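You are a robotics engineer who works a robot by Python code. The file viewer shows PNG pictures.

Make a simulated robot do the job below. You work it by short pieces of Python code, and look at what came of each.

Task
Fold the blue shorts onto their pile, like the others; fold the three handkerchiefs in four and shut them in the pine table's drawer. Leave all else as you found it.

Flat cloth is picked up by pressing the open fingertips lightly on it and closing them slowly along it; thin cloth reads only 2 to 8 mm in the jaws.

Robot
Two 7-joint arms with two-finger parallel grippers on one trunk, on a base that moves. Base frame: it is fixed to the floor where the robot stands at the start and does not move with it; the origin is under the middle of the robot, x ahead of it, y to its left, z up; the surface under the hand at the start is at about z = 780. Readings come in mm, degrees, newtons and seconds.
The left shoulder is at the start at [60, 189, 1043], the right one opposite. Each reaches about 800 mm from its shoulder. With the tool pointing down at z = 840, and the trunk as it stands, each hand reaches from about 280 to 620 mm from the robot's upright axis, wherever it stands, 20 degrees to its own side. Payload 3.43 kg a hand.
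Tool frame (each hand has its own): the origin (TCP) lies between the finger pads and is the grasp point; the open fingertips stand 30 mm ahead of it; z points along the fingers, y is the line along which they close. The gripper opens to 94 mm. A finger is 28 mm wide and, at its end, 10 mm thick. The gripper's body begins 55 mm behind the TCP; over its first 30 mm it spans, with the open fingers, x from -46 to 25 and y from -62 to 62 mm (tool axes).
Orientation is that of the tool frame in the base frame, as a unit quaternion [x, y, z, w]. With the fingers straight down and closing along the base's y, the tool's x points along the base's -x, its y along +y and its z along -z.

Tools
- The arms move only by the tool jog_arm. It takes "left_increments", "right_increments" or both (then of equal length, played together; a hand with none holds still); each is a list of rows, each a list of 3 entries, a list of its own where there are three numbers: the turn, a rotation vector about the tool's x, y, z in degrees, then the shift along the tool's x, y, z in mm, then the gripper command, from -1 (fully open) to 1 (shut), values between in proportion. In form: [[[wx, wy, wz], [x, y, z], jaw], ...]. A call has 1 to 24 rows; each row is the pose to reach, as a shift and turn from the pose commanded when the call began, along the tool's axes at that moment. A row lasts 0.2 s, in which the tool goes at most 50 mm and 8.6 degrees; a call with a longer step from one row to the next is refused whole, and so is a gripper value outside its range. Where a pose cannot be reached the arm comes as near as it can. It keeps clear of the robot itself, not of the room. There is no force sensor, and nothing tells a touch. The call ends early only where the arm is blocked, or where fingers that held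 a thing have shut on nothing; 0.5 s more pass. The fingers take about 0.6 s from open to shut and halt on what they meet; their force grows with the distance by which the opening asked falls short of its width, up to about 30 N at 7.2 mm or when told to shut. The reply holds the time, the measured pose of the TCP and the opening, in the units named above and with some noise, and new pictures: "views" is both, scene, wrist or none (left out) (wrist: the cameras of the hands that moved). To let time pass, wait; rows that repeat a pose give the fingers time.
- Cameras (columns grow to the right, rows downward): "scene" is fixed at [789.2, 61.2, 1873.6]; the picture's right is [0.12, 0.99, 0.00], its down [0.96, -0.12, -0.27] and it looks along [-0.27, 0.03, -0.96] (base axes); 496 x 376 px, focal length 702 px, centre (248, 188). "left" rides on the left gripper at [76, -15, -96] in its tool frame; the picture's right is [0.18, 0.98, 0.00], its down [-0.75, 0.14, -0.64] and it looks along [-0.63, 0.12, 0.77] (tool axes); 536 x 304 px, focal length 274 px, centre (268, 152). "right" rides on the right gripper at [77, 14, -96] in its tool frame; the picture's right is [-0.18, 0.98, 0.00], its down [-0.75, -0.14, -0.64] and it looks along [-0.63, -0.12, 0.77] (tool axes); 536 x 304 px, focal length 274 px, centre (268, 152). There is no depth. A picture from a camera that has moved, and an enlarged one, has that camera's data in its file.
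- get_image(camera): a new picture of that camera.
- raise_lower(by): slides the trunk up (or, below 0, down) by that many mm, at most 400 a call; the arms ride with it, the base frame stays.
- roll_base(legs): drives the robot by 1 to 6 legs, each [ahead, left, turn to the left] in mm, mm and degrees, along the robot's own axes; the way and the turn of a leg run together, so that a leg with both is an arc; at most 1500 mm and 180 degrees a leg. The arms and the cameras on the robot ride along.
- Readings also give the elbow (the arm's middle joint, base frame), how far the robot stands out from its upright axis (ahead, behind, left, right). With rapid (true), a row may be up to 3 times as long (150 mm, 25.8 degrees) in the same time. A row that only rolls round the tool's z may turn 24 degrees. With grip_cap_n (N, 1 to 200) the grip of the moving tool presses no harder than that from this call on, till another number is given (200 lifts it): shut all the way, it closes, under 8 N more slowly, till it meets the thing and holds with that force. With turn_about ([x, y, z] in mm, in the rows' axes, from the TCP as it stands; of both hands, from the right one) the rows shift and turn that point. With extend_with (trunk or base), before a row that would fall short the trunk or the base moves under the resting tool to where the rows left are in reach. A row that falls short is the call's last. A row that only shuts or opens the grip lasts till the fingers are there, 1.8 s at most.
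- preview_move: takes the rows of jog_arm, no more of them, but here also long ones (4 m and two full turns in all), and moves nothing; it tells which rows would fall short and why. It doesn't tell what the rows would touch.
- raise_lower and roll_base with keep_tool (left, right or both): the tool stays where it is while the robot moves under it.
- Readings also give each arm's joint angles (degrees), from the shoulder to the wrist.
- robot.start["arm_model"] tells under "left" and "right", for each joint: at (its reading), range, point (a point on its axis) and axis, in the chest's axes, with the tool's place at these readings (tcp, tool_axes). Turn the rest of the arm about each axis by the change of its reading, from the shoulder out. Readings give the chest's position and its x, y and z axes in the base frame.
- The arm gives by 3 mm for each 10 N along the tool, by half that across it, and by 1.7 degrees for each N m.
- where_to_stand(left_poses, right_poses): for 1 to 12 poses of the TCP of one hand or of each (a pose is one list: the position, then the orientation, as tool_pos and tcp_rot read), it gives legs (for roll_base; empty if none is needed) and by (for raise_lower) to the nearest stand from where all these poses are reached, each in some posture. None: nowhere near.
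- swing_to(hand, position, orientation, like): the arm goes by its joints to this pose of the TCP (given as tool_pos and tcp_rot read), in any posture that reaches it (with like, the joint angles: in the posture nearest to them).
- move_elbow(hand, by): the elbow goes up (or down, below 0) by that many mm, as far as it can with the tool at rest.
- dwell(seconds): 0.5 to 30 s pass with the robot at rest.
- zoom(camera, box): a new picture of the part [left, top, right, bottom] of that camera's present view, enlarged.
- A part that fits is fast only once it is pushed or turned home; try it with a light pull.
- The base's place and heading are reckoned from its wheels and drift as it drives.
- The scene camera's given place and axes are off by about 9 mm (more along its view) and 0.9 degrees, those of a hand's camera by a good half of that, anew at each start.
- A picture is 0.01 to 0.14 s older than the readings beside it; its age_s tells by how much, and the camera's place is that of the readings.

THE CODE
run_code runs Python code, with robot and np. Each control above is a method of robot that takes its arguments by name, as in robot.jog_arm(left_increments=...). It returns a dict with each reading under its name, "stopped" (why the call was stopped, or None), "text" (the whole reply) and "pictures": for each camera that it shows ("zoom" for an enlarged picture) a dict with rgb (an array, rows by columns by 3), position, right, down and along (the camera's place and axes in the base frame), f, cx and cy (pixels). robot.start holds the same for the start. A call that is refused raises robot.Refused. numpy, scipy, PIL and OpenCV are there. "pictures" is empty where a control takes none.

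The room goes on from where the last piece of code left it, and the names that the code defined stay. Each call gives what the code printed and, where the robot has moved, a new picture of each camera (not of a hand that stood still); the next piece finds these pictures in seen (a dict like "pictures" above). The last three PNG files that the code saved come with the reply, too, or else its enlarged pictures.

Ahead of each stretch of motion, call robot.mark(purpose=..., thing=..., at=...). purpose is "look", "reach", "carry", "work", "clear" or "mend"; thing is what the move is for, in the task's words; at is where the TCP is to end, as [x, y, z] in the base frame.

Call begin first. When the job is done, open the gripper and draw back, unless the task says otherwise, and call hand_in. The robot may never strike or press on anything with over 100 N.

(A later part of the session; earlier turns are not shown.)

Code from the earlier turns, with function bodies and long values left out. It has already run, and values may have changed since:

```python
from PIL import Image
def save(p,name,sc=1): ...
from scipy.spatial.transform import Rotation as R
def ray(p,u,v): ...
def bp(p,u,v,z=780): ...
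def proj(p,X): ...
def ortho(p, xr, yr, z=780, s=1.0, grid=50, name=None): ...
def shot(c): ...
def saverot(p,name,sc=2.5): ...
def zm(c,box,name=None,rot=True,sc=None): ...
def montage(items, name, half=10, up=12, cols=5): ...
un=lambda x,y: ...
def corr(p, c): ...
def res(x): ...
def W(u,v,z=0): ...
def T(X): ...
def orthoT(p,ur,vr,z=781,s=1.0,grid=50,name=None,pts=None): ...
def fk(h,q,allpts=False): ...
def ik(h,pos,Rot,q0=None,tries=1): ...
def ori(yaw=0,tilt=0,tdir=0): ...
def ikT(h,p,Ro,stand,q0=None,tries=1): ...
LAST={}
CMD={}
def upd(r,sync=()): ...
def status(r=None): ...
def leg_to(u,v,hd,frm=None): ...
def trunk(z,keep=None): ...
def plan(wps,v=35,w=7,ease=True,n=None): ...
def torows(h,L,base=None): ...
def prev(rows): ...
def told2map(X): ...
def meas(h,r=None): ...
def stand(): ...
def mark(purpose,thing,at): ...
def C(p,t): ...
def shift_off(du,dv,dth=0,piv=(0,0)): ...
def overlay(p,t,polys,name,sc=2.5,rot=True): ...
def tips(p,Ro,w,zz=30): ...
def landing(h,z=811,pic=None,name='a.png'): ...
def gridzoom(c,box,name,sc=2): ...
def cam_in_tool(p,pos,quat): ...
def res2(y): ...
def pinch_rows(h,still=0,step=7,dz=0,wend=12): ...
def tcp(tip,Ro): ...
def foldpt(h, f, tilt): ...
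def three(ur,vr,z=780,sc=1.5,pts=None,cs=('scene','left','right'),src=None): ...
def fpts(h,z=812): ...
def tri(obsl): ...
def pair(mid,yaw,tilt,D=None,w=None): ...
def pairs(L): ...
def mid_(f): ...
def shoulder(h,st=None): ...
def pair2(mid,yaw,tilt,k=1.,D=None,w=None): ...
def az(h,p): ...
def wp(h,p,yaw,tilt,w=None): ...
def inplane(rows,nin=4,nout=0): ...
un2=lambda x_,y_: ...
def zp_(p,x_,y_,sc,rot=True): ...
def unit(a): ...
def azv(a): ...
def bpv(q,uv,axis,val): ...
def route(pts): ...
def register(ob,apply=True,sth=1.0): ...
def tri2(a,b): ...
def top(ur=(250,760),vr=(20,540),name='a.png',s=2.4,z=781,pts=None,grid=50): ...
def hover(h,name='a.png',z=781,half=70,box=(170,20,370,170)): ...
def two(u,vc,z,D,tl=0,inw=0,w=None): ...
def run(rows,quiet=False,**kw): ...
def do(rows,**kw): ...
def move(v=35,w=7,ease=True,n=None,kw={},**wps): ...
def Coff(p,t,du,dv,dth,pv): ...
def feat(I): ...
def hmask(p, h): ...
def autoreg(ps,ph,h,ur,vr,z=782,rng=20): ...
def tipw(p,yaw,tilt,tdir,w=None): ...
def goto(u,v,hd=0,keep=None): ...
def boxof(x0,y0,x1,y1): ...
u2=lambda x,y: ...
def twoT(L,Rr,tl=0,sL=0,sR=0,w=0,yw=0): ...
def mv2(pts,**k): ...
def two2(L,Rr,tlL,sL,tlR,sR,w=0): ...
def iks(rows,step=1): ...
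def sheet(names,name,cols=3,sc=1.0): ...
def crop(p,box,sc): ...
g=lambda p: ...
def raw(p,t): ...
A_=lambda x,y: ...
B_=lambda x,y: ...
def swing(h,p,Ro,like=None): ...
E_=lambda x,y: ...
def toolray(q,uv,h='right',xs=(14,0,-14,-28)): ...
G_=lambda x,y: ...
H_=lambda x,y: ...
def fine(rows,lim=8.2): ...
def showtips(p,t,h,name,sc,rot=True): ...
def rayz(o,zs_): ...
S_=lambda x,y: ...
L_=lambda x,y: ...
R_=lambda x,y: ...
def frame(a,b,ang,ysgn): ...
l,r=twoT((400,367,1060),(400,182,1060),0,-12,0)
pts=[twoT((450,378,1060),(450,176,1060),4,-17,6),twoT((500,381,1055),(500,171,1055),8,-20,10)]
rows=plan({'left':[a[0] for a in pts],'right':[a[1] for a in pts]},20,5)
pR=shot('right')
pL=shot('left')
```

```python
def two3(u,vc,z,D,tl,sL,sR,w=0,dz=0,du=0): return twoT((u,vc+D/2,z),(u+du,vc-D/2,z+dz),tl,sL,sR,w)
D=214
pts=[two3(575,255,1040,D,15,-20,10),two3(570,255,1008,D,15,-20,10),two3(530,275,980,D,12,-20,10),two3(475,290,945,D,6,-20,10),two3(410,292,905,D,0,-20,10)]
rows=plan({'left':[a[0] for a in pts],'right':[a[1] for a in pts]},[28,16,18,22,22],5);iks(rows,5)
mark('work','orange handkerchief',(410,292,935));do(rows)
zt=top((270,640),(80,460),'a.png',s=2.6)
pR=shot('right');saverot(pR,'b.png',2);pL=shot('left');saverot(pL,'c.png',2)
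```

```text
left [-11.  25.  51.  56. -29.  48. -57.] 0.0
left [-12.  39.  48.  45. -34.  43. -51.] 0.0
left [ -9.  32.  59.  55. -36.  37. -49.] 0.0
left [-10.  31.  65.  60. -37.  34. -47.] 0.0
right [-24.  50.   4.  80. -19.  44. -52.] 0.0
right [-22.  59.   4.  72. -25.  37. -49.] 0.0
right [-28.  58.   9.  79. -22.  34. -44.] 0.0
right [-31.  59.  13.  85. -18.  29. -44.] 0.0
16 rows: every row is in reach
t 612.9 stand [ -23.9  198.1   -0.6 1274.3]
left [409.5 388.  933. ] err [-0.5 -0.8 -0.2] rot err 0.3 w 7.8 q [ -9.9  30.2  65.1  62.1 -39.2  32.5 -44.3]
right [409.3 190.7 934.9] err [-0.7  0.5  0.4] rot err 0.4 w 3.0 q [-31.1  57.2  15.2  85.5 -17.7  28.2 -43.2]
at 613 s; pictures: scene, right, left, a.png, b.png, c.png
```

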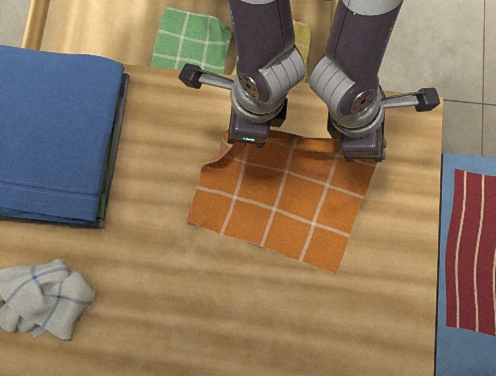

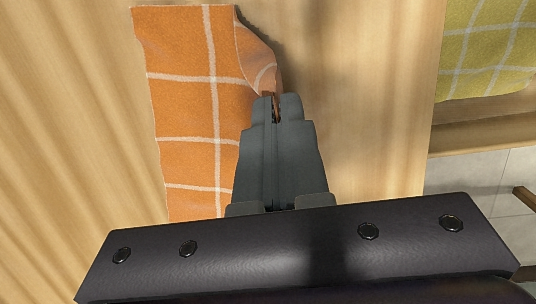

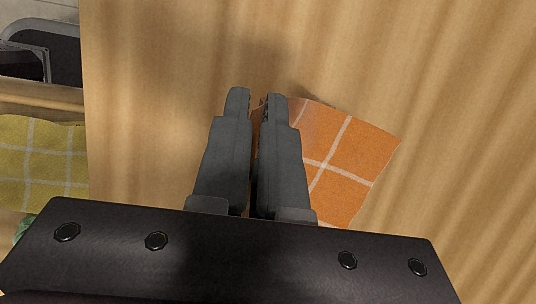

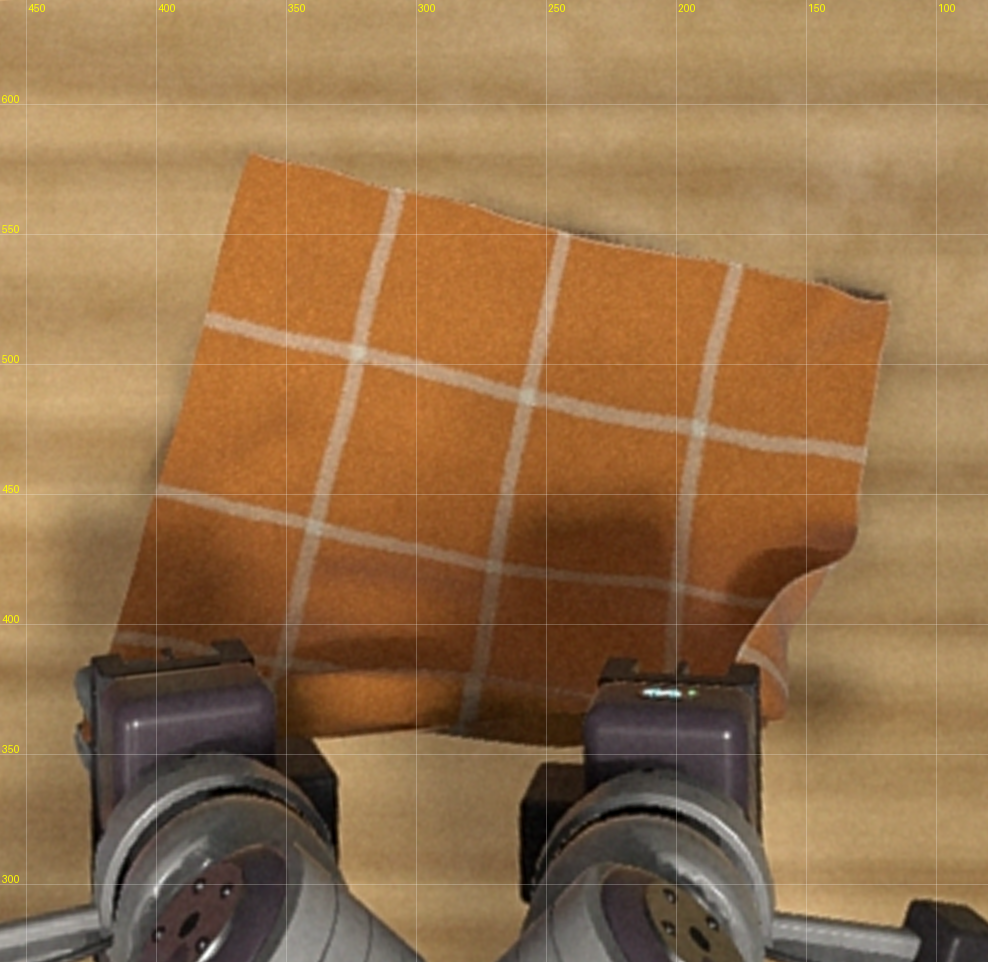

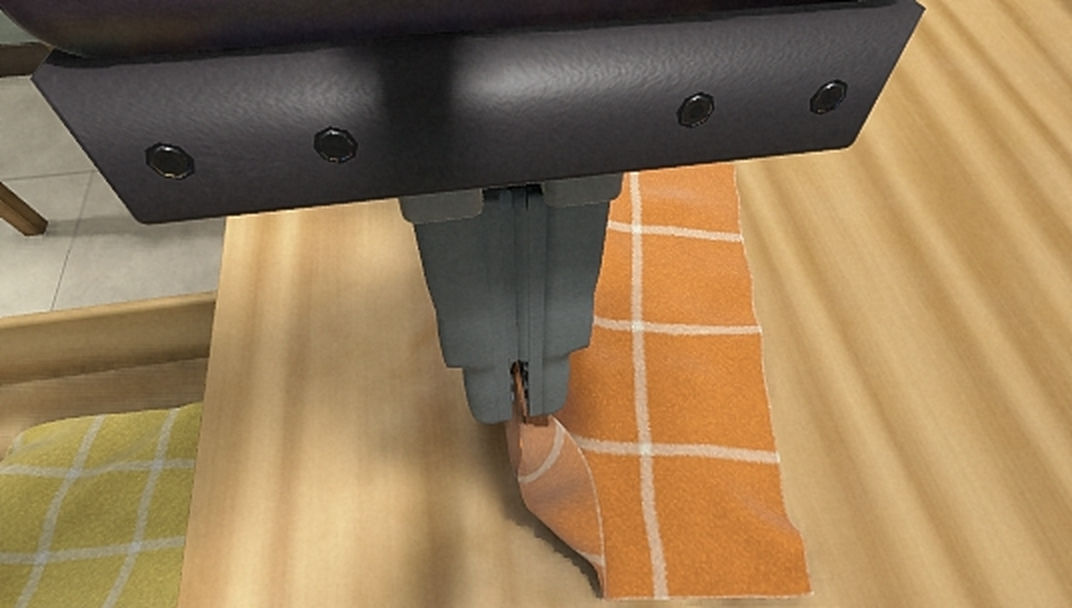

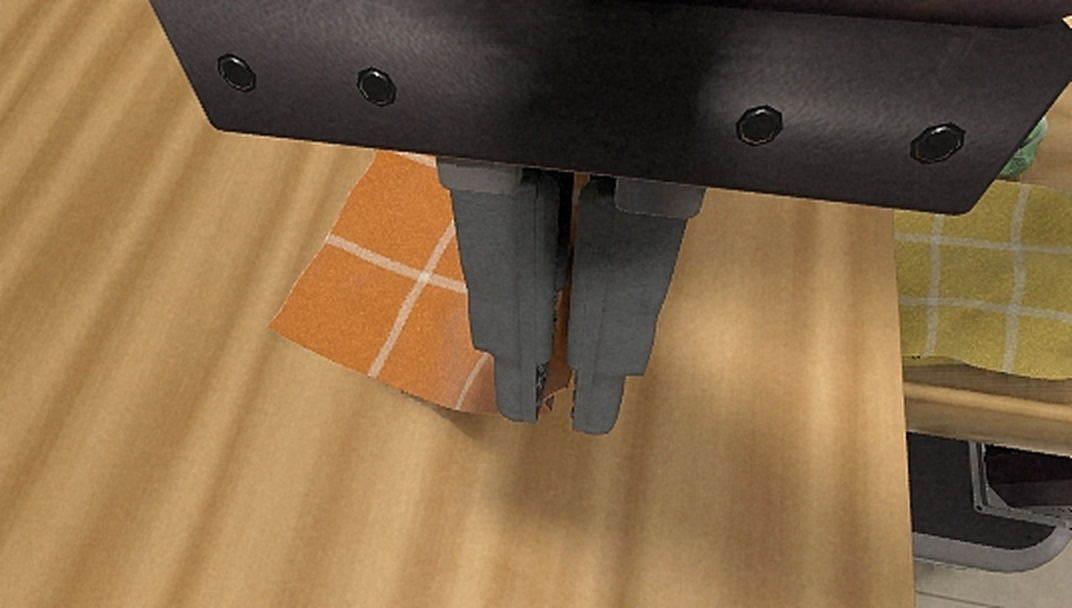

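```python
FL=np.array([581,364.]);FR=np.array([524,119.])
t_=(FL-FR)/np.linalg.norm(FL-FR);n_=np.array([t_[1],-t_[0]]);yw=np.degrees(np.arctan2(n_[1],n_[0]));print(yw)
def fp(sL,zL,sR,zR,k,tl,lL,lR,oL=8,oR=37,w=0):
    L=FL-oL*t_+(sL-126)*n_;Rr=FR+oR*t_+(sR-126)*n_
    print(np.round(np.linalg.norm(np.r_[L-Rr,zL-zR])),end=' ')
    return twoT((*L,zL),(*Rr,zR),tl,lL,lR,w,yw*k)
pts=[fp(-14,878,-8,872,.6,0,-20,10),fp(35,857,28,851,1,0,-20,8),fp(75,826,56,832,1,0,-20,5),fp(102,796,74,820,1,-2,-20,3)]
rows=plan({'left':[a[0] for a in pts],'right':[a[1] for a in pts]},[16,18,16,12],4);iks(rows,4)
mark('work','orange handkerchief',(520,262,835));do(rows)
zt=top((330,640),(80,440),'a.png',s=2.8)
pR=shot('right');saverot(pR,'b.png',2);pL=shot('left');saverot(pL,'c.png',2)
```

```text
-13.0970525221909
207.0 207.0 208.0 210.0 left [-10.  34.  63.  60. -38.  33. -47.] 0.0
left [-11.  49.  54.  49. -38.  34. -57.] 0.0
left [-11.  69.  38.  36. -32.  40. -66.] 0.0
left [-11.  92.  19.  24. -26.  50. -74.] 0.0
left [-11.  94.  16.  22. -26.  52. -75.] 0.0
right [-31.  59.  15.  84. -18.  29. -42.] 0.0
right [-29.  67.  14.  77. -14.  29. -38.] 0.0
right [-24.  75.  10.  67.  -9.  31. -46.] 0.0
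right [-21.  81.   7.  60.  -3.  35. -54.] 0.0
right [-21.  82.   7.  60.  -2.  35. -55.] 0.0
14 rows: every row is in reach
t 616.2 stand [ -23.9  198.1   -0.6 1271.4]
left [554.1 350.3 824.2] err [-0.4 -1.2  0. ] rot err 0.2 w 7.8 q [-11.2  89.   20.9  25.8 -27.3  48.9 -72.7]
right [482.8 168.7 850.1] err [-0.3  0.6  0.2] rot err 0.2 w 3.0 q [-21.3  81.2   3.9  65.3  -2.4  32.5 -54.2]
at 616 s; pictures: scene, right, left, a.png, b.png, c.png
```

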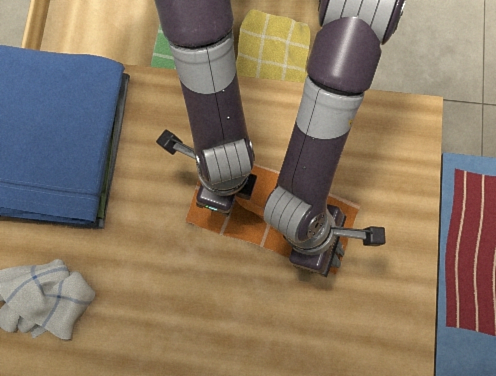

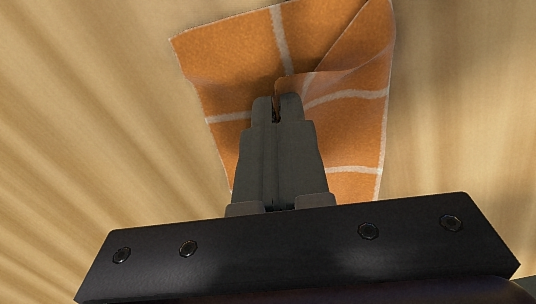

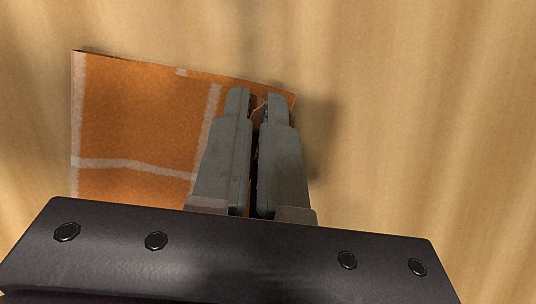

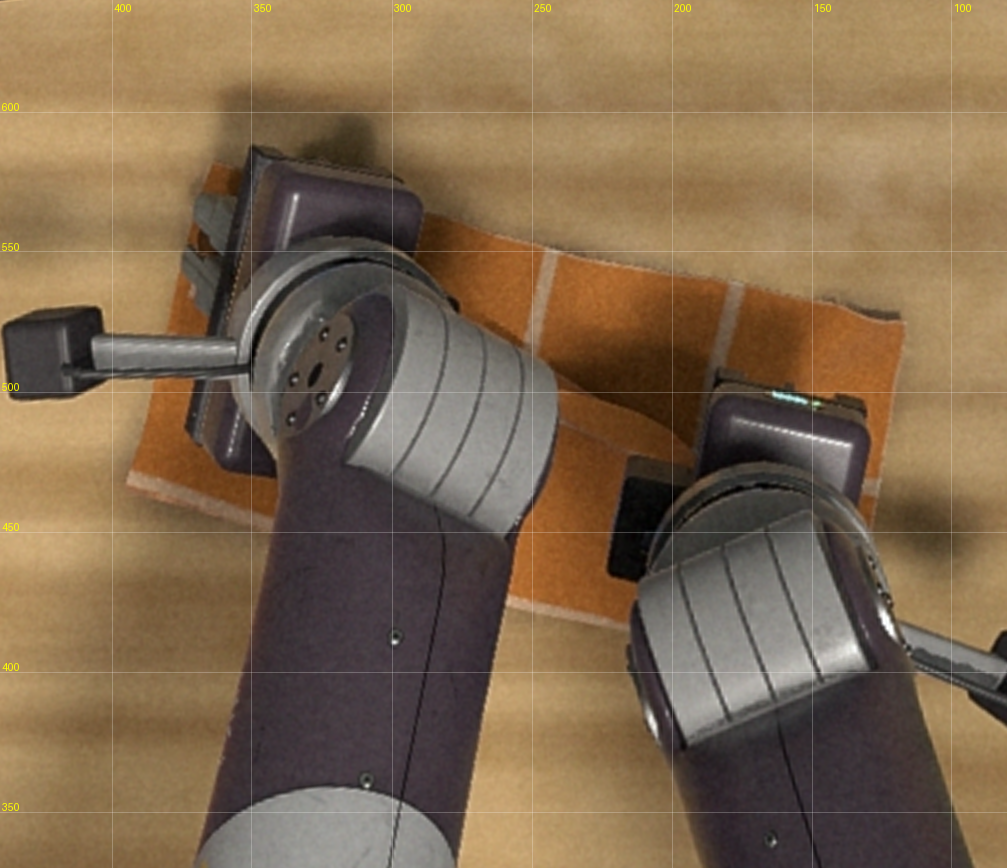

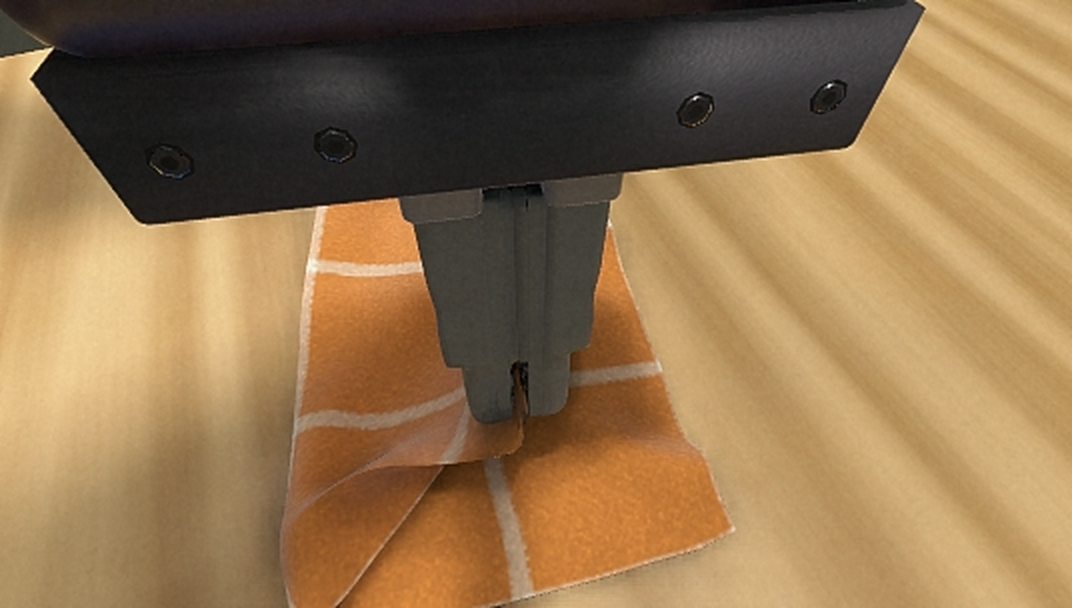

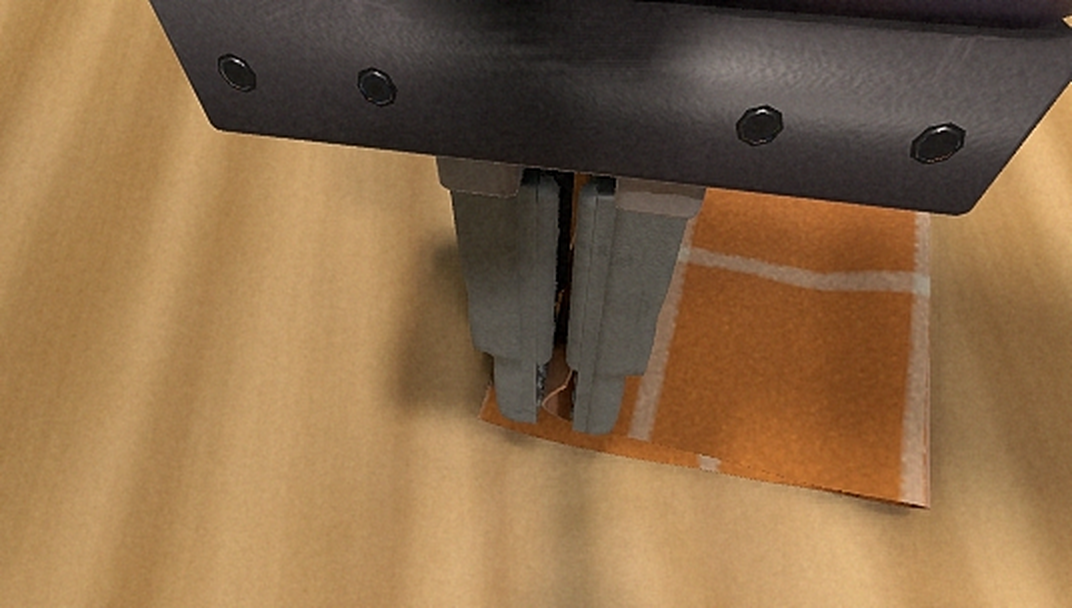

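```python
a1_=fp(102,796,52,846,1,0,-20,3,oR=45)[1]
a2_=fp(102,796,56,848,1,0,-20,3,oR=45,w=34)[1]
a3_=fp(102,796,80,895,1,0,-20,0,oR=30,w=34)[1]
mark('clear','orange handkerchief',a3_[0])
move(v=14,right=[a1_])
run({'right':[(a2_[0],a2_[1],34)]},quiet=True)
zr=zm('right',(170,0,400,160),'b.png',sc=2)
move(v=18,right=[a3_])
pR=shot('right');saverot(pR,'c.png',2)
zt=top((330,640),(80,440),'a.png',s=2.8)
```

```text
211.0 210.0 236.0 5 rows: every row is in reach
t 617.7 stand [ -23.9  198.1   -0.6 1271.6]
left [554.  350.4 823.8] err [-0.5 -1.  -0.4] rot err 0.1 w 7.8 q [-11.2  89.3  20.7  25.6 -27.1  49.1 -72.8]
right [461.8 181.8 875.9] err [-0.7  0.7 -0.1] rot err 0.4 w 3.0 q [-24.1  72.9   7.1  74.6  -4.8  26.9 -49.1]
5 rows: every row is in reach
t 619.8 stand [ -23.9  198.1   -0.6 1271.6]
left [553.9 350.4 823.8] err [-0.6 -1.  -0.4] rot err 0.2 w 7.8 q [-11.2  89.3  20.7  25.6 -27.2  49.1 -72.8]
right [485.6 158.7 925. ] err [-0.4  0.1 -0. ] rot err 0.2 w 33.7 q [-19.5  66.2   6.4  78.1  -0.1  29.2 -58.1]
at 620 s; pictures: scene, right, b.png, c.png, a.png
```

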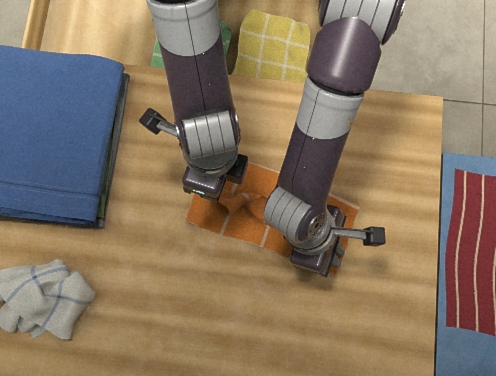

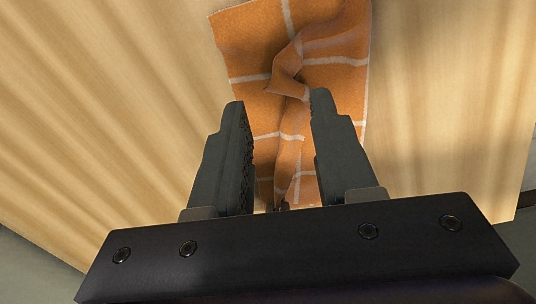

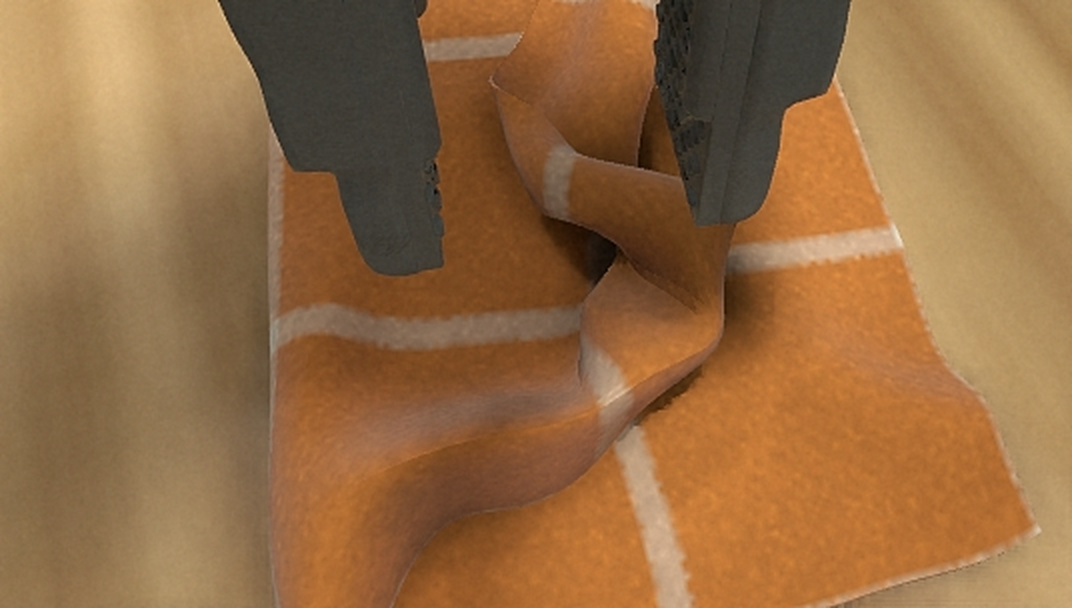

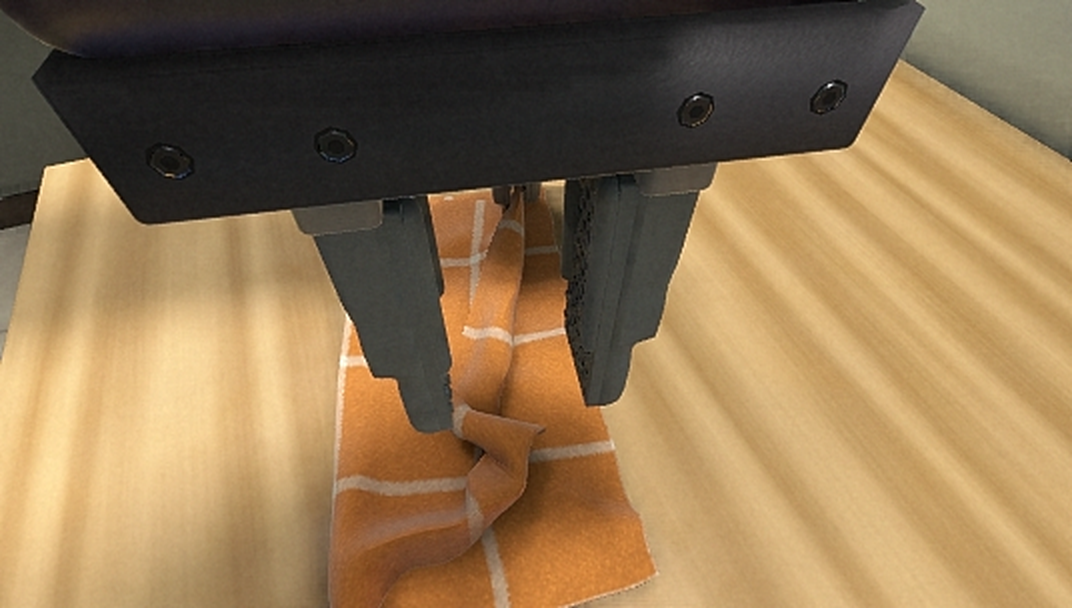

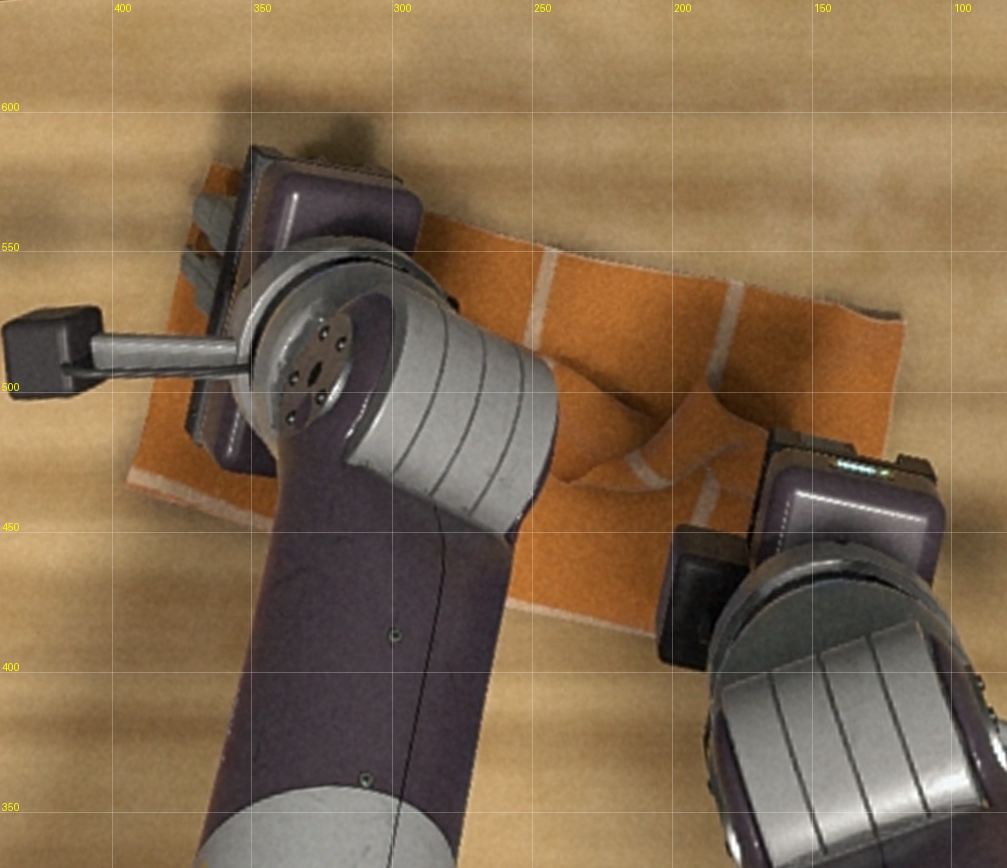

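```python
oB=ori(93,40,93)
wl=[tipw((520,352,880),-100,-12,-90,0),tipw((470,345,1010),-95,-5,-90,0),tipw((440,335,1135),-90,0,0,0)]
wr=[((470,140,960),ori(82,8,85),36),((450,135,985),ori(88,25,90),36),((435,150,1010),oB,36)]
rows=plan({'left':wl,'right':wr},[22,28,24],5);iks(rows,5)
mark('mend','orange handkerchief',wl[-1][0]);do(rows)
robot.dwell(seconds=3.0)
pR=shot('right');saverot(pR,'a.png',2.5);pL=shot('left');saverot(pL,'c.png',2)
zs=zm('scene',(220,30,400,210),'b.png',rot=True,sc=2.2)
```

```text
left [-11.  89.  20.  26. -25.  50. -74.] 0.0
left [ -9.  54.  38.  51. -16.  41. -77.] 0.0
left [ -7.  26.  43.  71.  -7.  41. -82.] 0.0
left [ -7.  11.  39.  79.  -0.  51. -83.] 0.0
left [ -7.  10.  39.  79.   0.  52. -83.] 0.0
right [-18.  66.   6.  78.   2.  30. -61.] 0.0
right [-13.  55.  12.  88.  26.  25. -95.] 0.0
right [  -5.   47.   21.   88.   54.   33. -133.] 0.0
right [  -2.   45.   25.   88.   64.   44. -147.] 0.0
right [  -2.   45.   25.   88.   65.   45. -148.] 0.0
17 rows: every row is in reach
t 623.7 stand [ -23.9  198.1   -0.6 1277.2]
left [ 439.2  333.4 1164.8] err [-0.8 -1.6 -0.2] rot err 0.1 w 7.8 q [ -6.7   8.4  40.5  79.8   0.1  51.3 -82.8]
right [ 434.4  149.7 1009.5] err [-0.6 -0.3 -0.5] rot err 0.2 w 36.6 q [  -2.2   45.8   24.6   89.2   66.4   44.7 -150.3]
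at 628 s; pictures: scene, right, left, a.png, c.png, b.png
```

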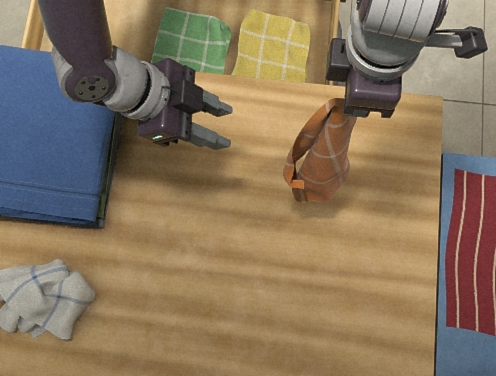

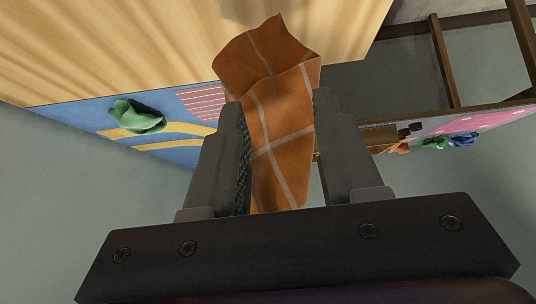

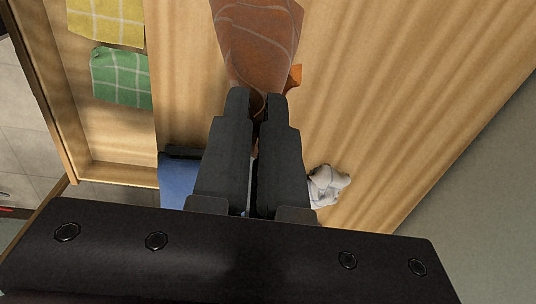

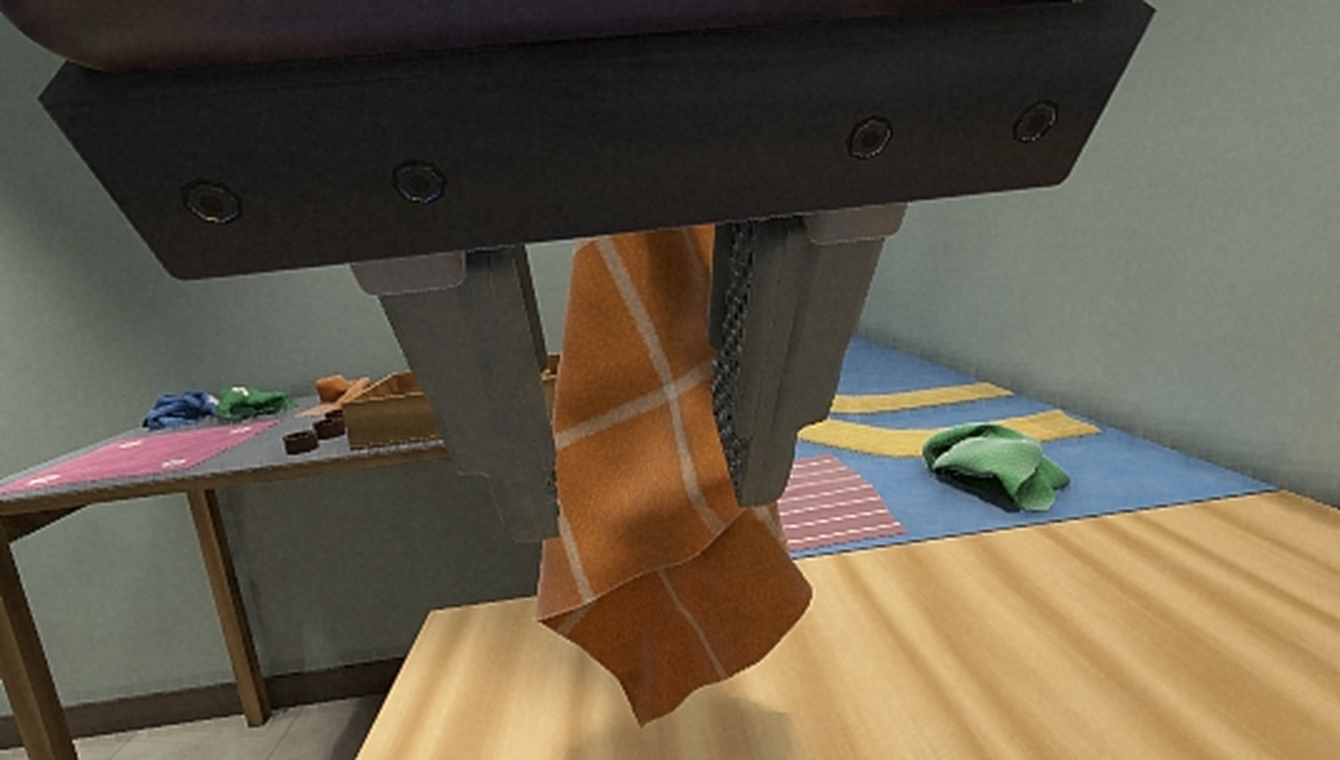

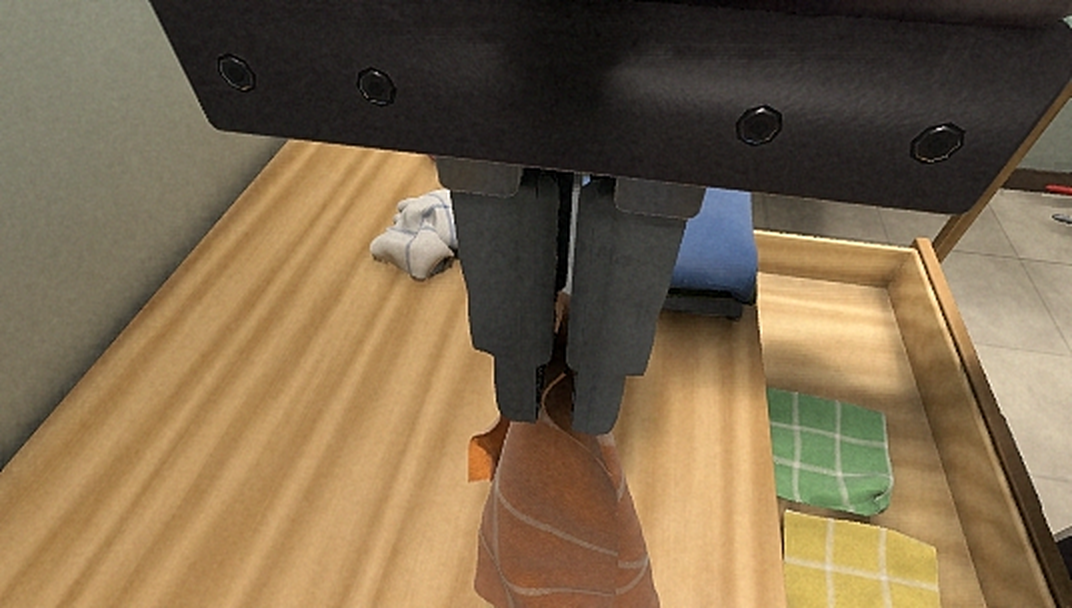

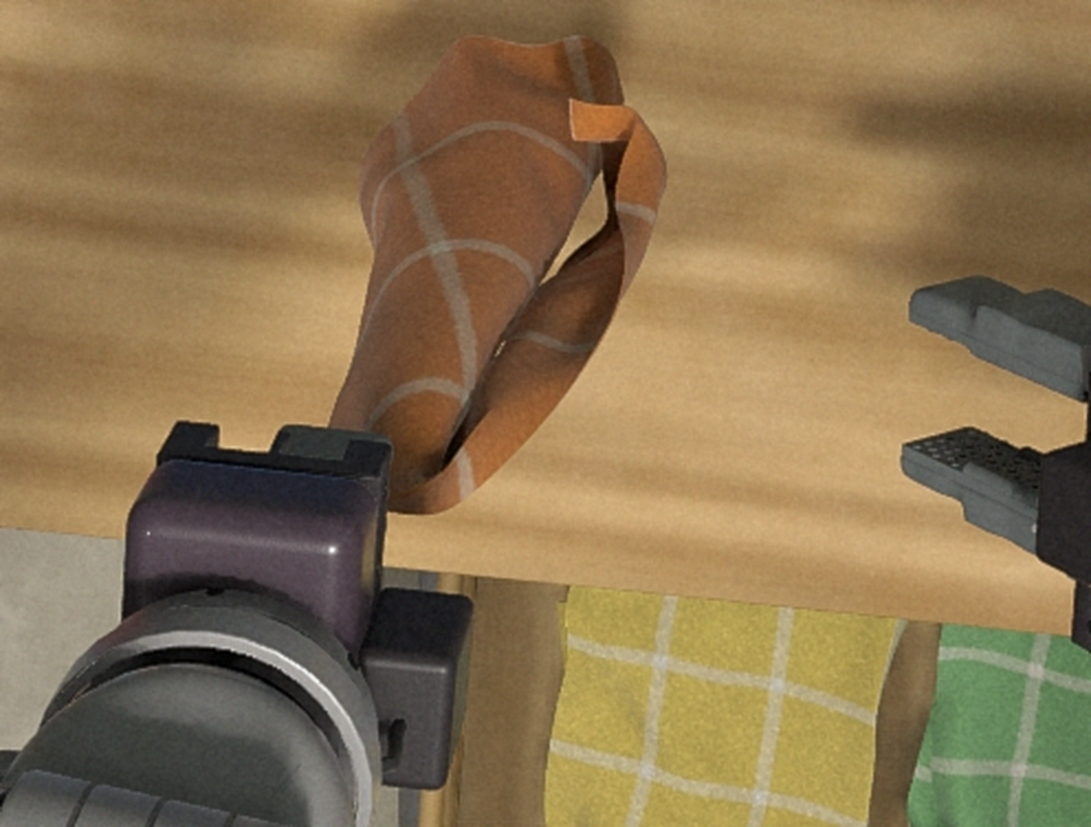

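```python
zs=zm('scene',(270,130,350,215),'a.png',rot=True,sc=2.2)
zl=zm('left',(265,35,335,115),'b.png',sc=2)
zr=zm('right',(195,0,345,215),'c.png',sc=2)
for n in('a.png','b.png','c.png'):Image.open(n).point(lambda x:min(255,int(255*(x/255)**0.8*1.05))).save(n)
```

```text
at 630 s; pictures: a.png, b.png, c.png
```

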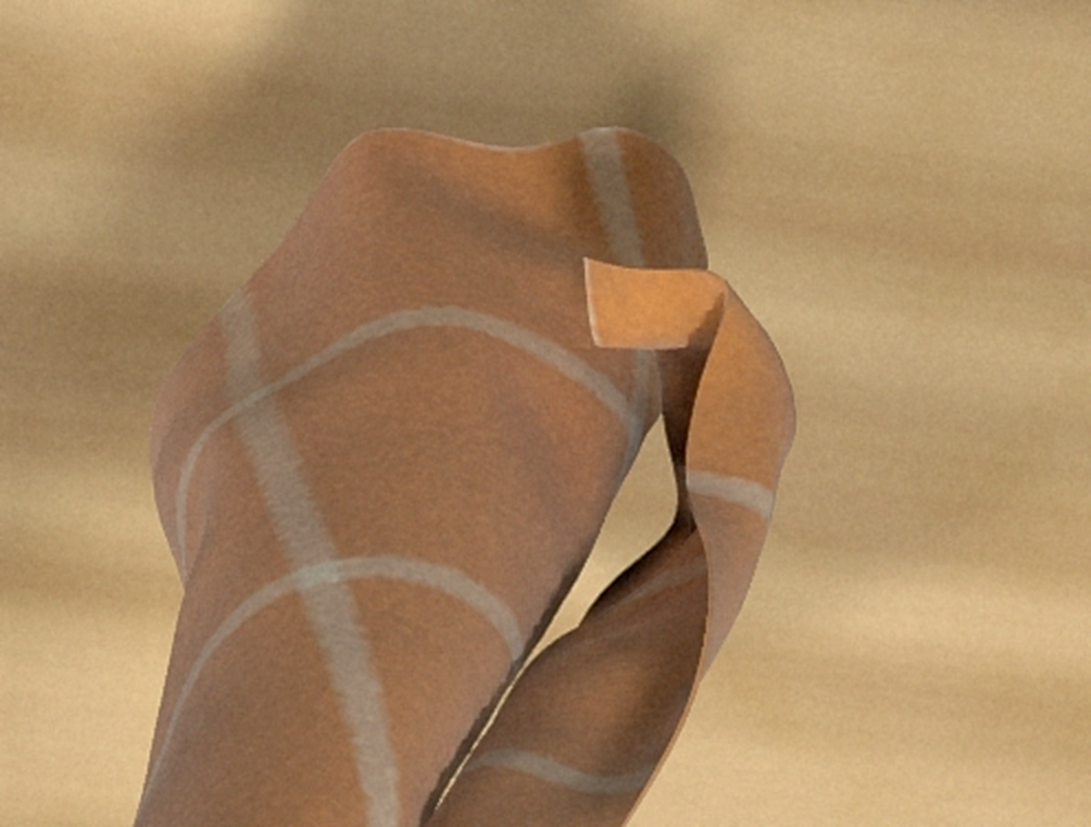

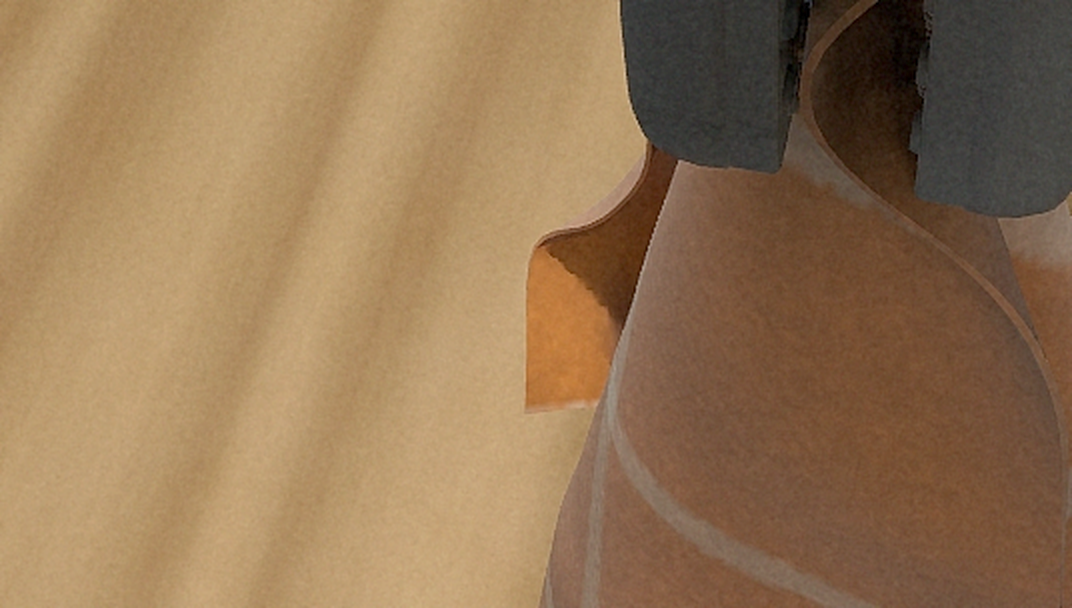

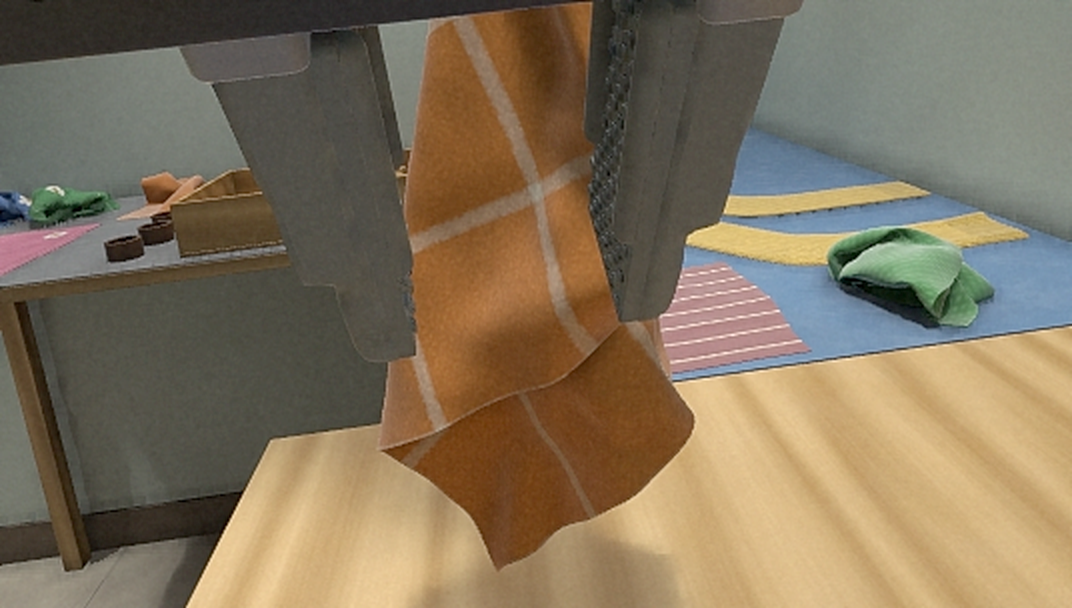

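```python
qs=C(zs,'scene');ql=C(zl,'left');qr=C(zr,'right')
S_=lambda x,y:(qs,zp_(zs,x,y,2.2));L_=lambda x,y:(ql,zp_(zl,x,y,2));R_=lambda x,y:(qr,zp_(zr,x,y,2))
print('H',tri([S_(585,258),L_(526,412)]))
print('bend',tri([S_(725,283),L_(535,248)]))
print('line on hem',tri([S_(688,478),L_(650,150)]))
print('low',tri([S_(605,128),R_(592,515)]),tri([S_(375,130),R_(695,420)]))
for a in[(500,570),(382,450),(442,430),(585,355),(620,322),(537,190)]:print(a,[np.round(bpv(qr,R_(*a)[1],1,v_)).tolist() for v_ in(260,290,320,350)])
pL=shot('left');saverot(pL,'a.png',2.5)
zs2=zm('scene',(270,85,370,215),'b.png',rot=True,sc=2.2)
```

```text
H (array([493.1, 292.8, 949.5]), [array([-3.1, -3.8]), array([ 4.2, -3.1])])
bend (array([495.8, 272.4, 963.2]), [array([-2.3, -3.1]), array([ 3.3, -2.2])])
line on hem (array([477.1, 272.7, 999. ]), [array([-3.9, -6.3]), array([ 6.8, -4.1])])
low (array([468.9, 303.9, 831.9]), [array([ 14.4, -37.5]), array([-17. ,  -4.2])]) (array([496.6, 329.5, 863.3]), [array([-14.2,  26.7]), array([11.7,  3.6])])
(500, 570) [[419.0, 260.0, 853.0], [417.0, 290.0, 830.0], [415.0, 320.0, 807.0], [413.0, 350.0, 784.0]]
(382, 450) [[386.0, 260.0, 904.0], [380.0, 290.0, 887.0], [374.0, 320.0, 871.0], [367.0, 350.0, 854.0]]
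(442, 430) [[406.0, 260.0, 908.0], [403.0, 290.0, 892.0], [399.0, 320.0, 876.0], [395.0, 350.0, 860.0]]
(585, 355) [[456.0, 260.0, 927.0], [458.0, 290.0, 913.0], [461.0, 320.0, 900.0], [464.0, 350.0, 886.0]]
(620, 322) [[468.0, 260.0, 937.0], [472.0, 290.0, 924.0], [477.0, 320.0, 912.0], [481.0, 350.0, 899.0]]
(537, 190) [[446.0, 260.0, 984.0], [448.0, 290.0, 977.0], [449.0, 320.0, 971.0], [451.0, 350.0, 964.0]]
at 630 s; pictures: a.png, b.png
```

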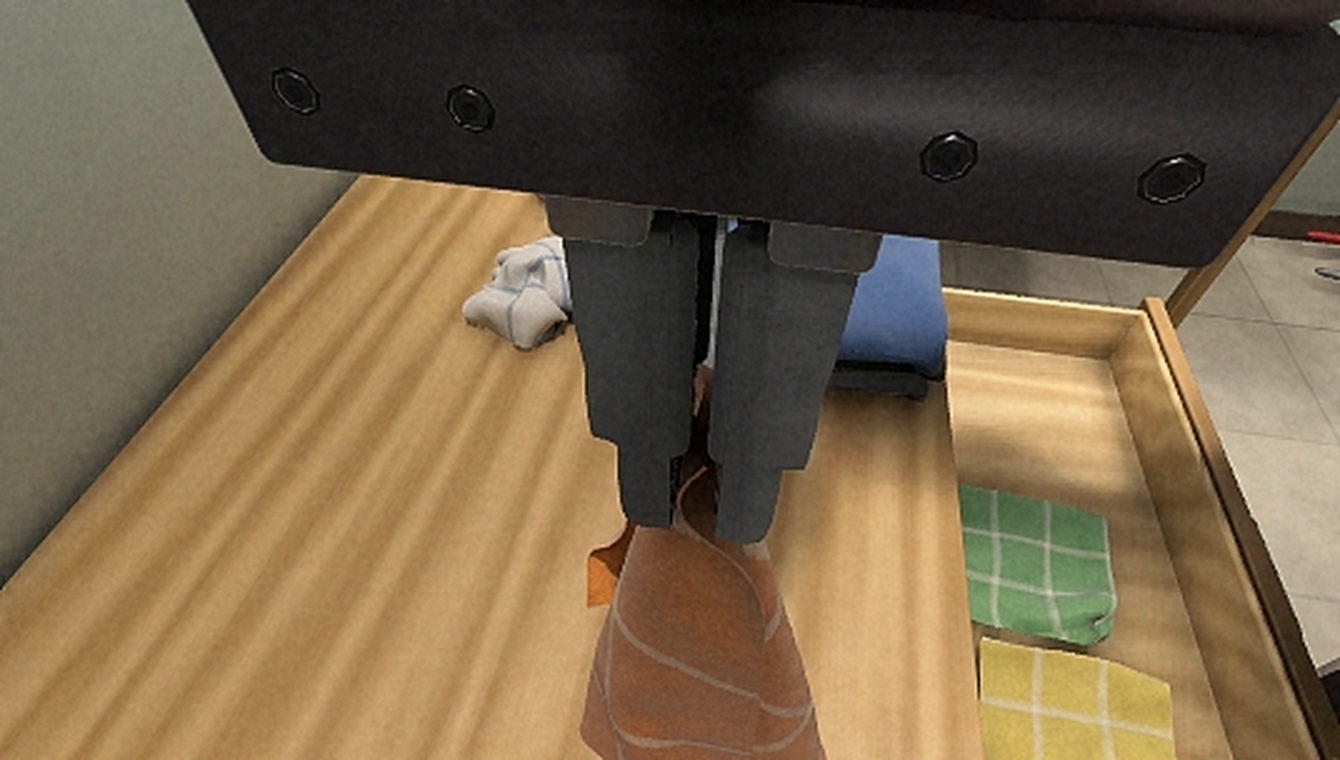

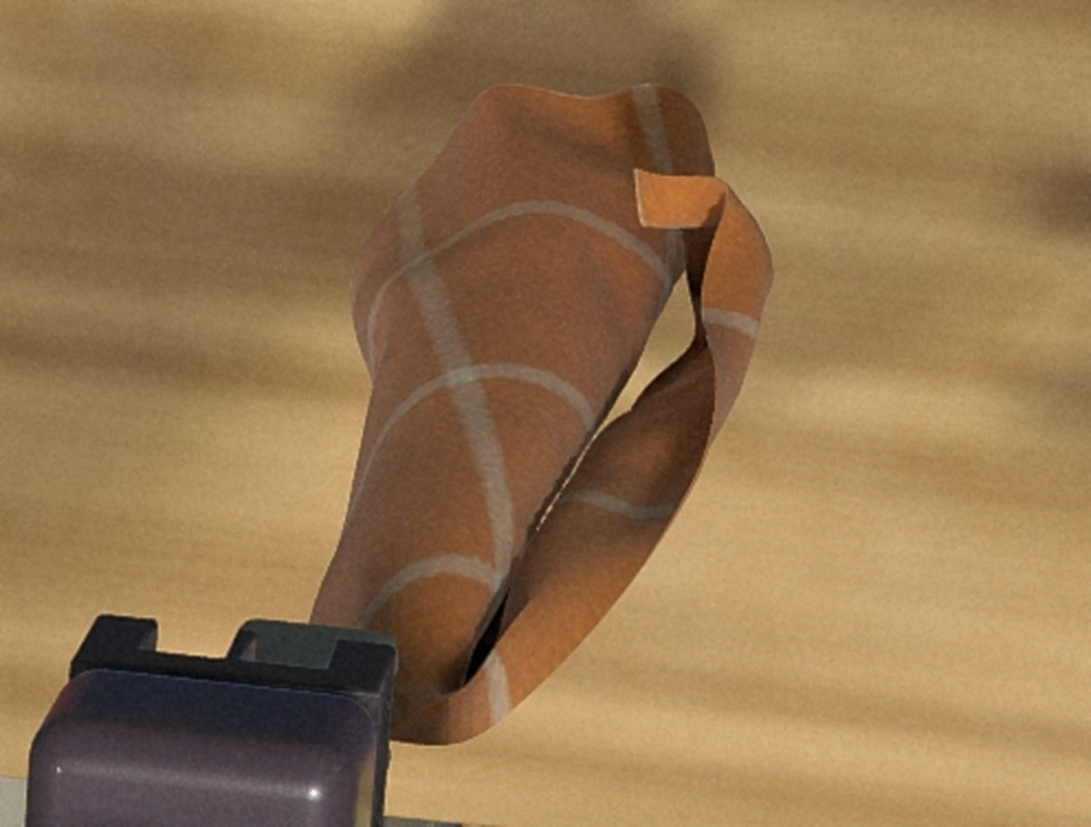

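```python
pl,Rl=CMD['left'];tipL=pl+30*Rl[:,2]
Rz=R.from_euler('z',-75,degrees=True).as_matrix();tipH=np.array([470,350,1125.])
bend=tipH+Rz@(np.array([495.8,272.4,963.2])-tipL);print(bend)
oB=ori(99,46,99)@R.from_rotvec([0,0,np.radians(-12)]).as_matrix();print(oB)
tB=bend+oB@np.array([-8,0,24.])
pre=tcp(tB,oB)-68*oB[:,2]
Rh=Rz@Rl
rows=plan({'left':[(tcp(tipH,Rh),Rh,0)],'right':[(pre,oB,40)]},20,5);iks(rows,5)
q,er=ikT('right',tcp(tB,oB),oB,stand(),q0=LAST['right_joint angles']);print(np.round(q),er,pre)
r=prev(rows)
```

```text
[424.  279.9 953.2]
[[ 0.3 -0.9 -0.1]
 [-0.6 -0.3  0.7]
 [-0.7 -0.1 -0.7]]
left [ -6.  10.  40.  78.   0.  52. -85.] 0.0
left [  -6.   12.   39.   76.    0.   52. -110.] 0.0
left [  -5.   14.   39.   74.    0.   53. -135.] 0.0
left [  -4.   17.   38.   72.    0.   53. -159.] 0.0
left [  -4.   17.   38.   72.    0.   53. -160.] 0.0
right [  -2.   47.   24.   88.   66.   45. -150.] 0.0
right [  -5.   48.   24.   86.   67.   47. -154.] 0.0
right [  -8.   49.   24.   84.   69.   48. -157.] 0.0
right [ -11.   51.   24.   82.   70.   50. -160.] 0.0
right [ -11.   51.   24.   81.   70.   50. -160.] 0.0
[ -18.   59.   25.   75.   77.   47. -162.] 0.0010864643762411319 [ 429.8  232.4 1010.2]
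17 rows: every row is in reach
at 630 s; pictures: scene
```

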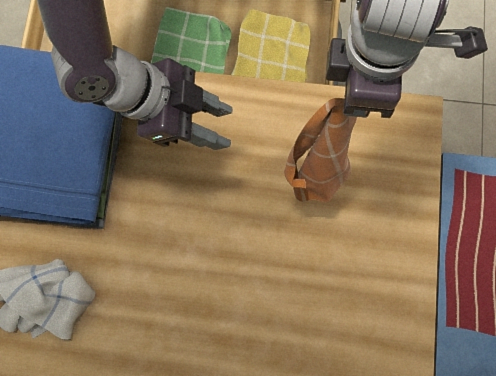

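```python
mark('reach','orange handkerchief, second corner',tcp(tB,oB))
run(rows);robot.dwell(seconds=3.0)
pR=shot('right');saverot(pR,'a.png',2.5)
zs=zm('scene',(240,70,390,210),'b.png',rot=True,sc=2.2);showtips(zs,'scene',['right','left'],'b.png',2.2)
```

```text
t 633.8 stand [ -23.9  198.1   -0.6 1277.2]
left [ 470.   348.7 1155.4] err [-0.  -1.3  0.4] rot err 0.3 w 7.0 q [  -4.2   15.5   37.6   74.2   -0.1   52.6 -159.8]
right [ 429.8  232.4 1009.8] err [-0.  -0.  -0.4] rot err 0.3 w 40.0 q [ -11.5   49.3   25.9   81.7   70.7   49.8 -161. ]
at 637 s; pictures: scene, right, left, a.png, b.png
```

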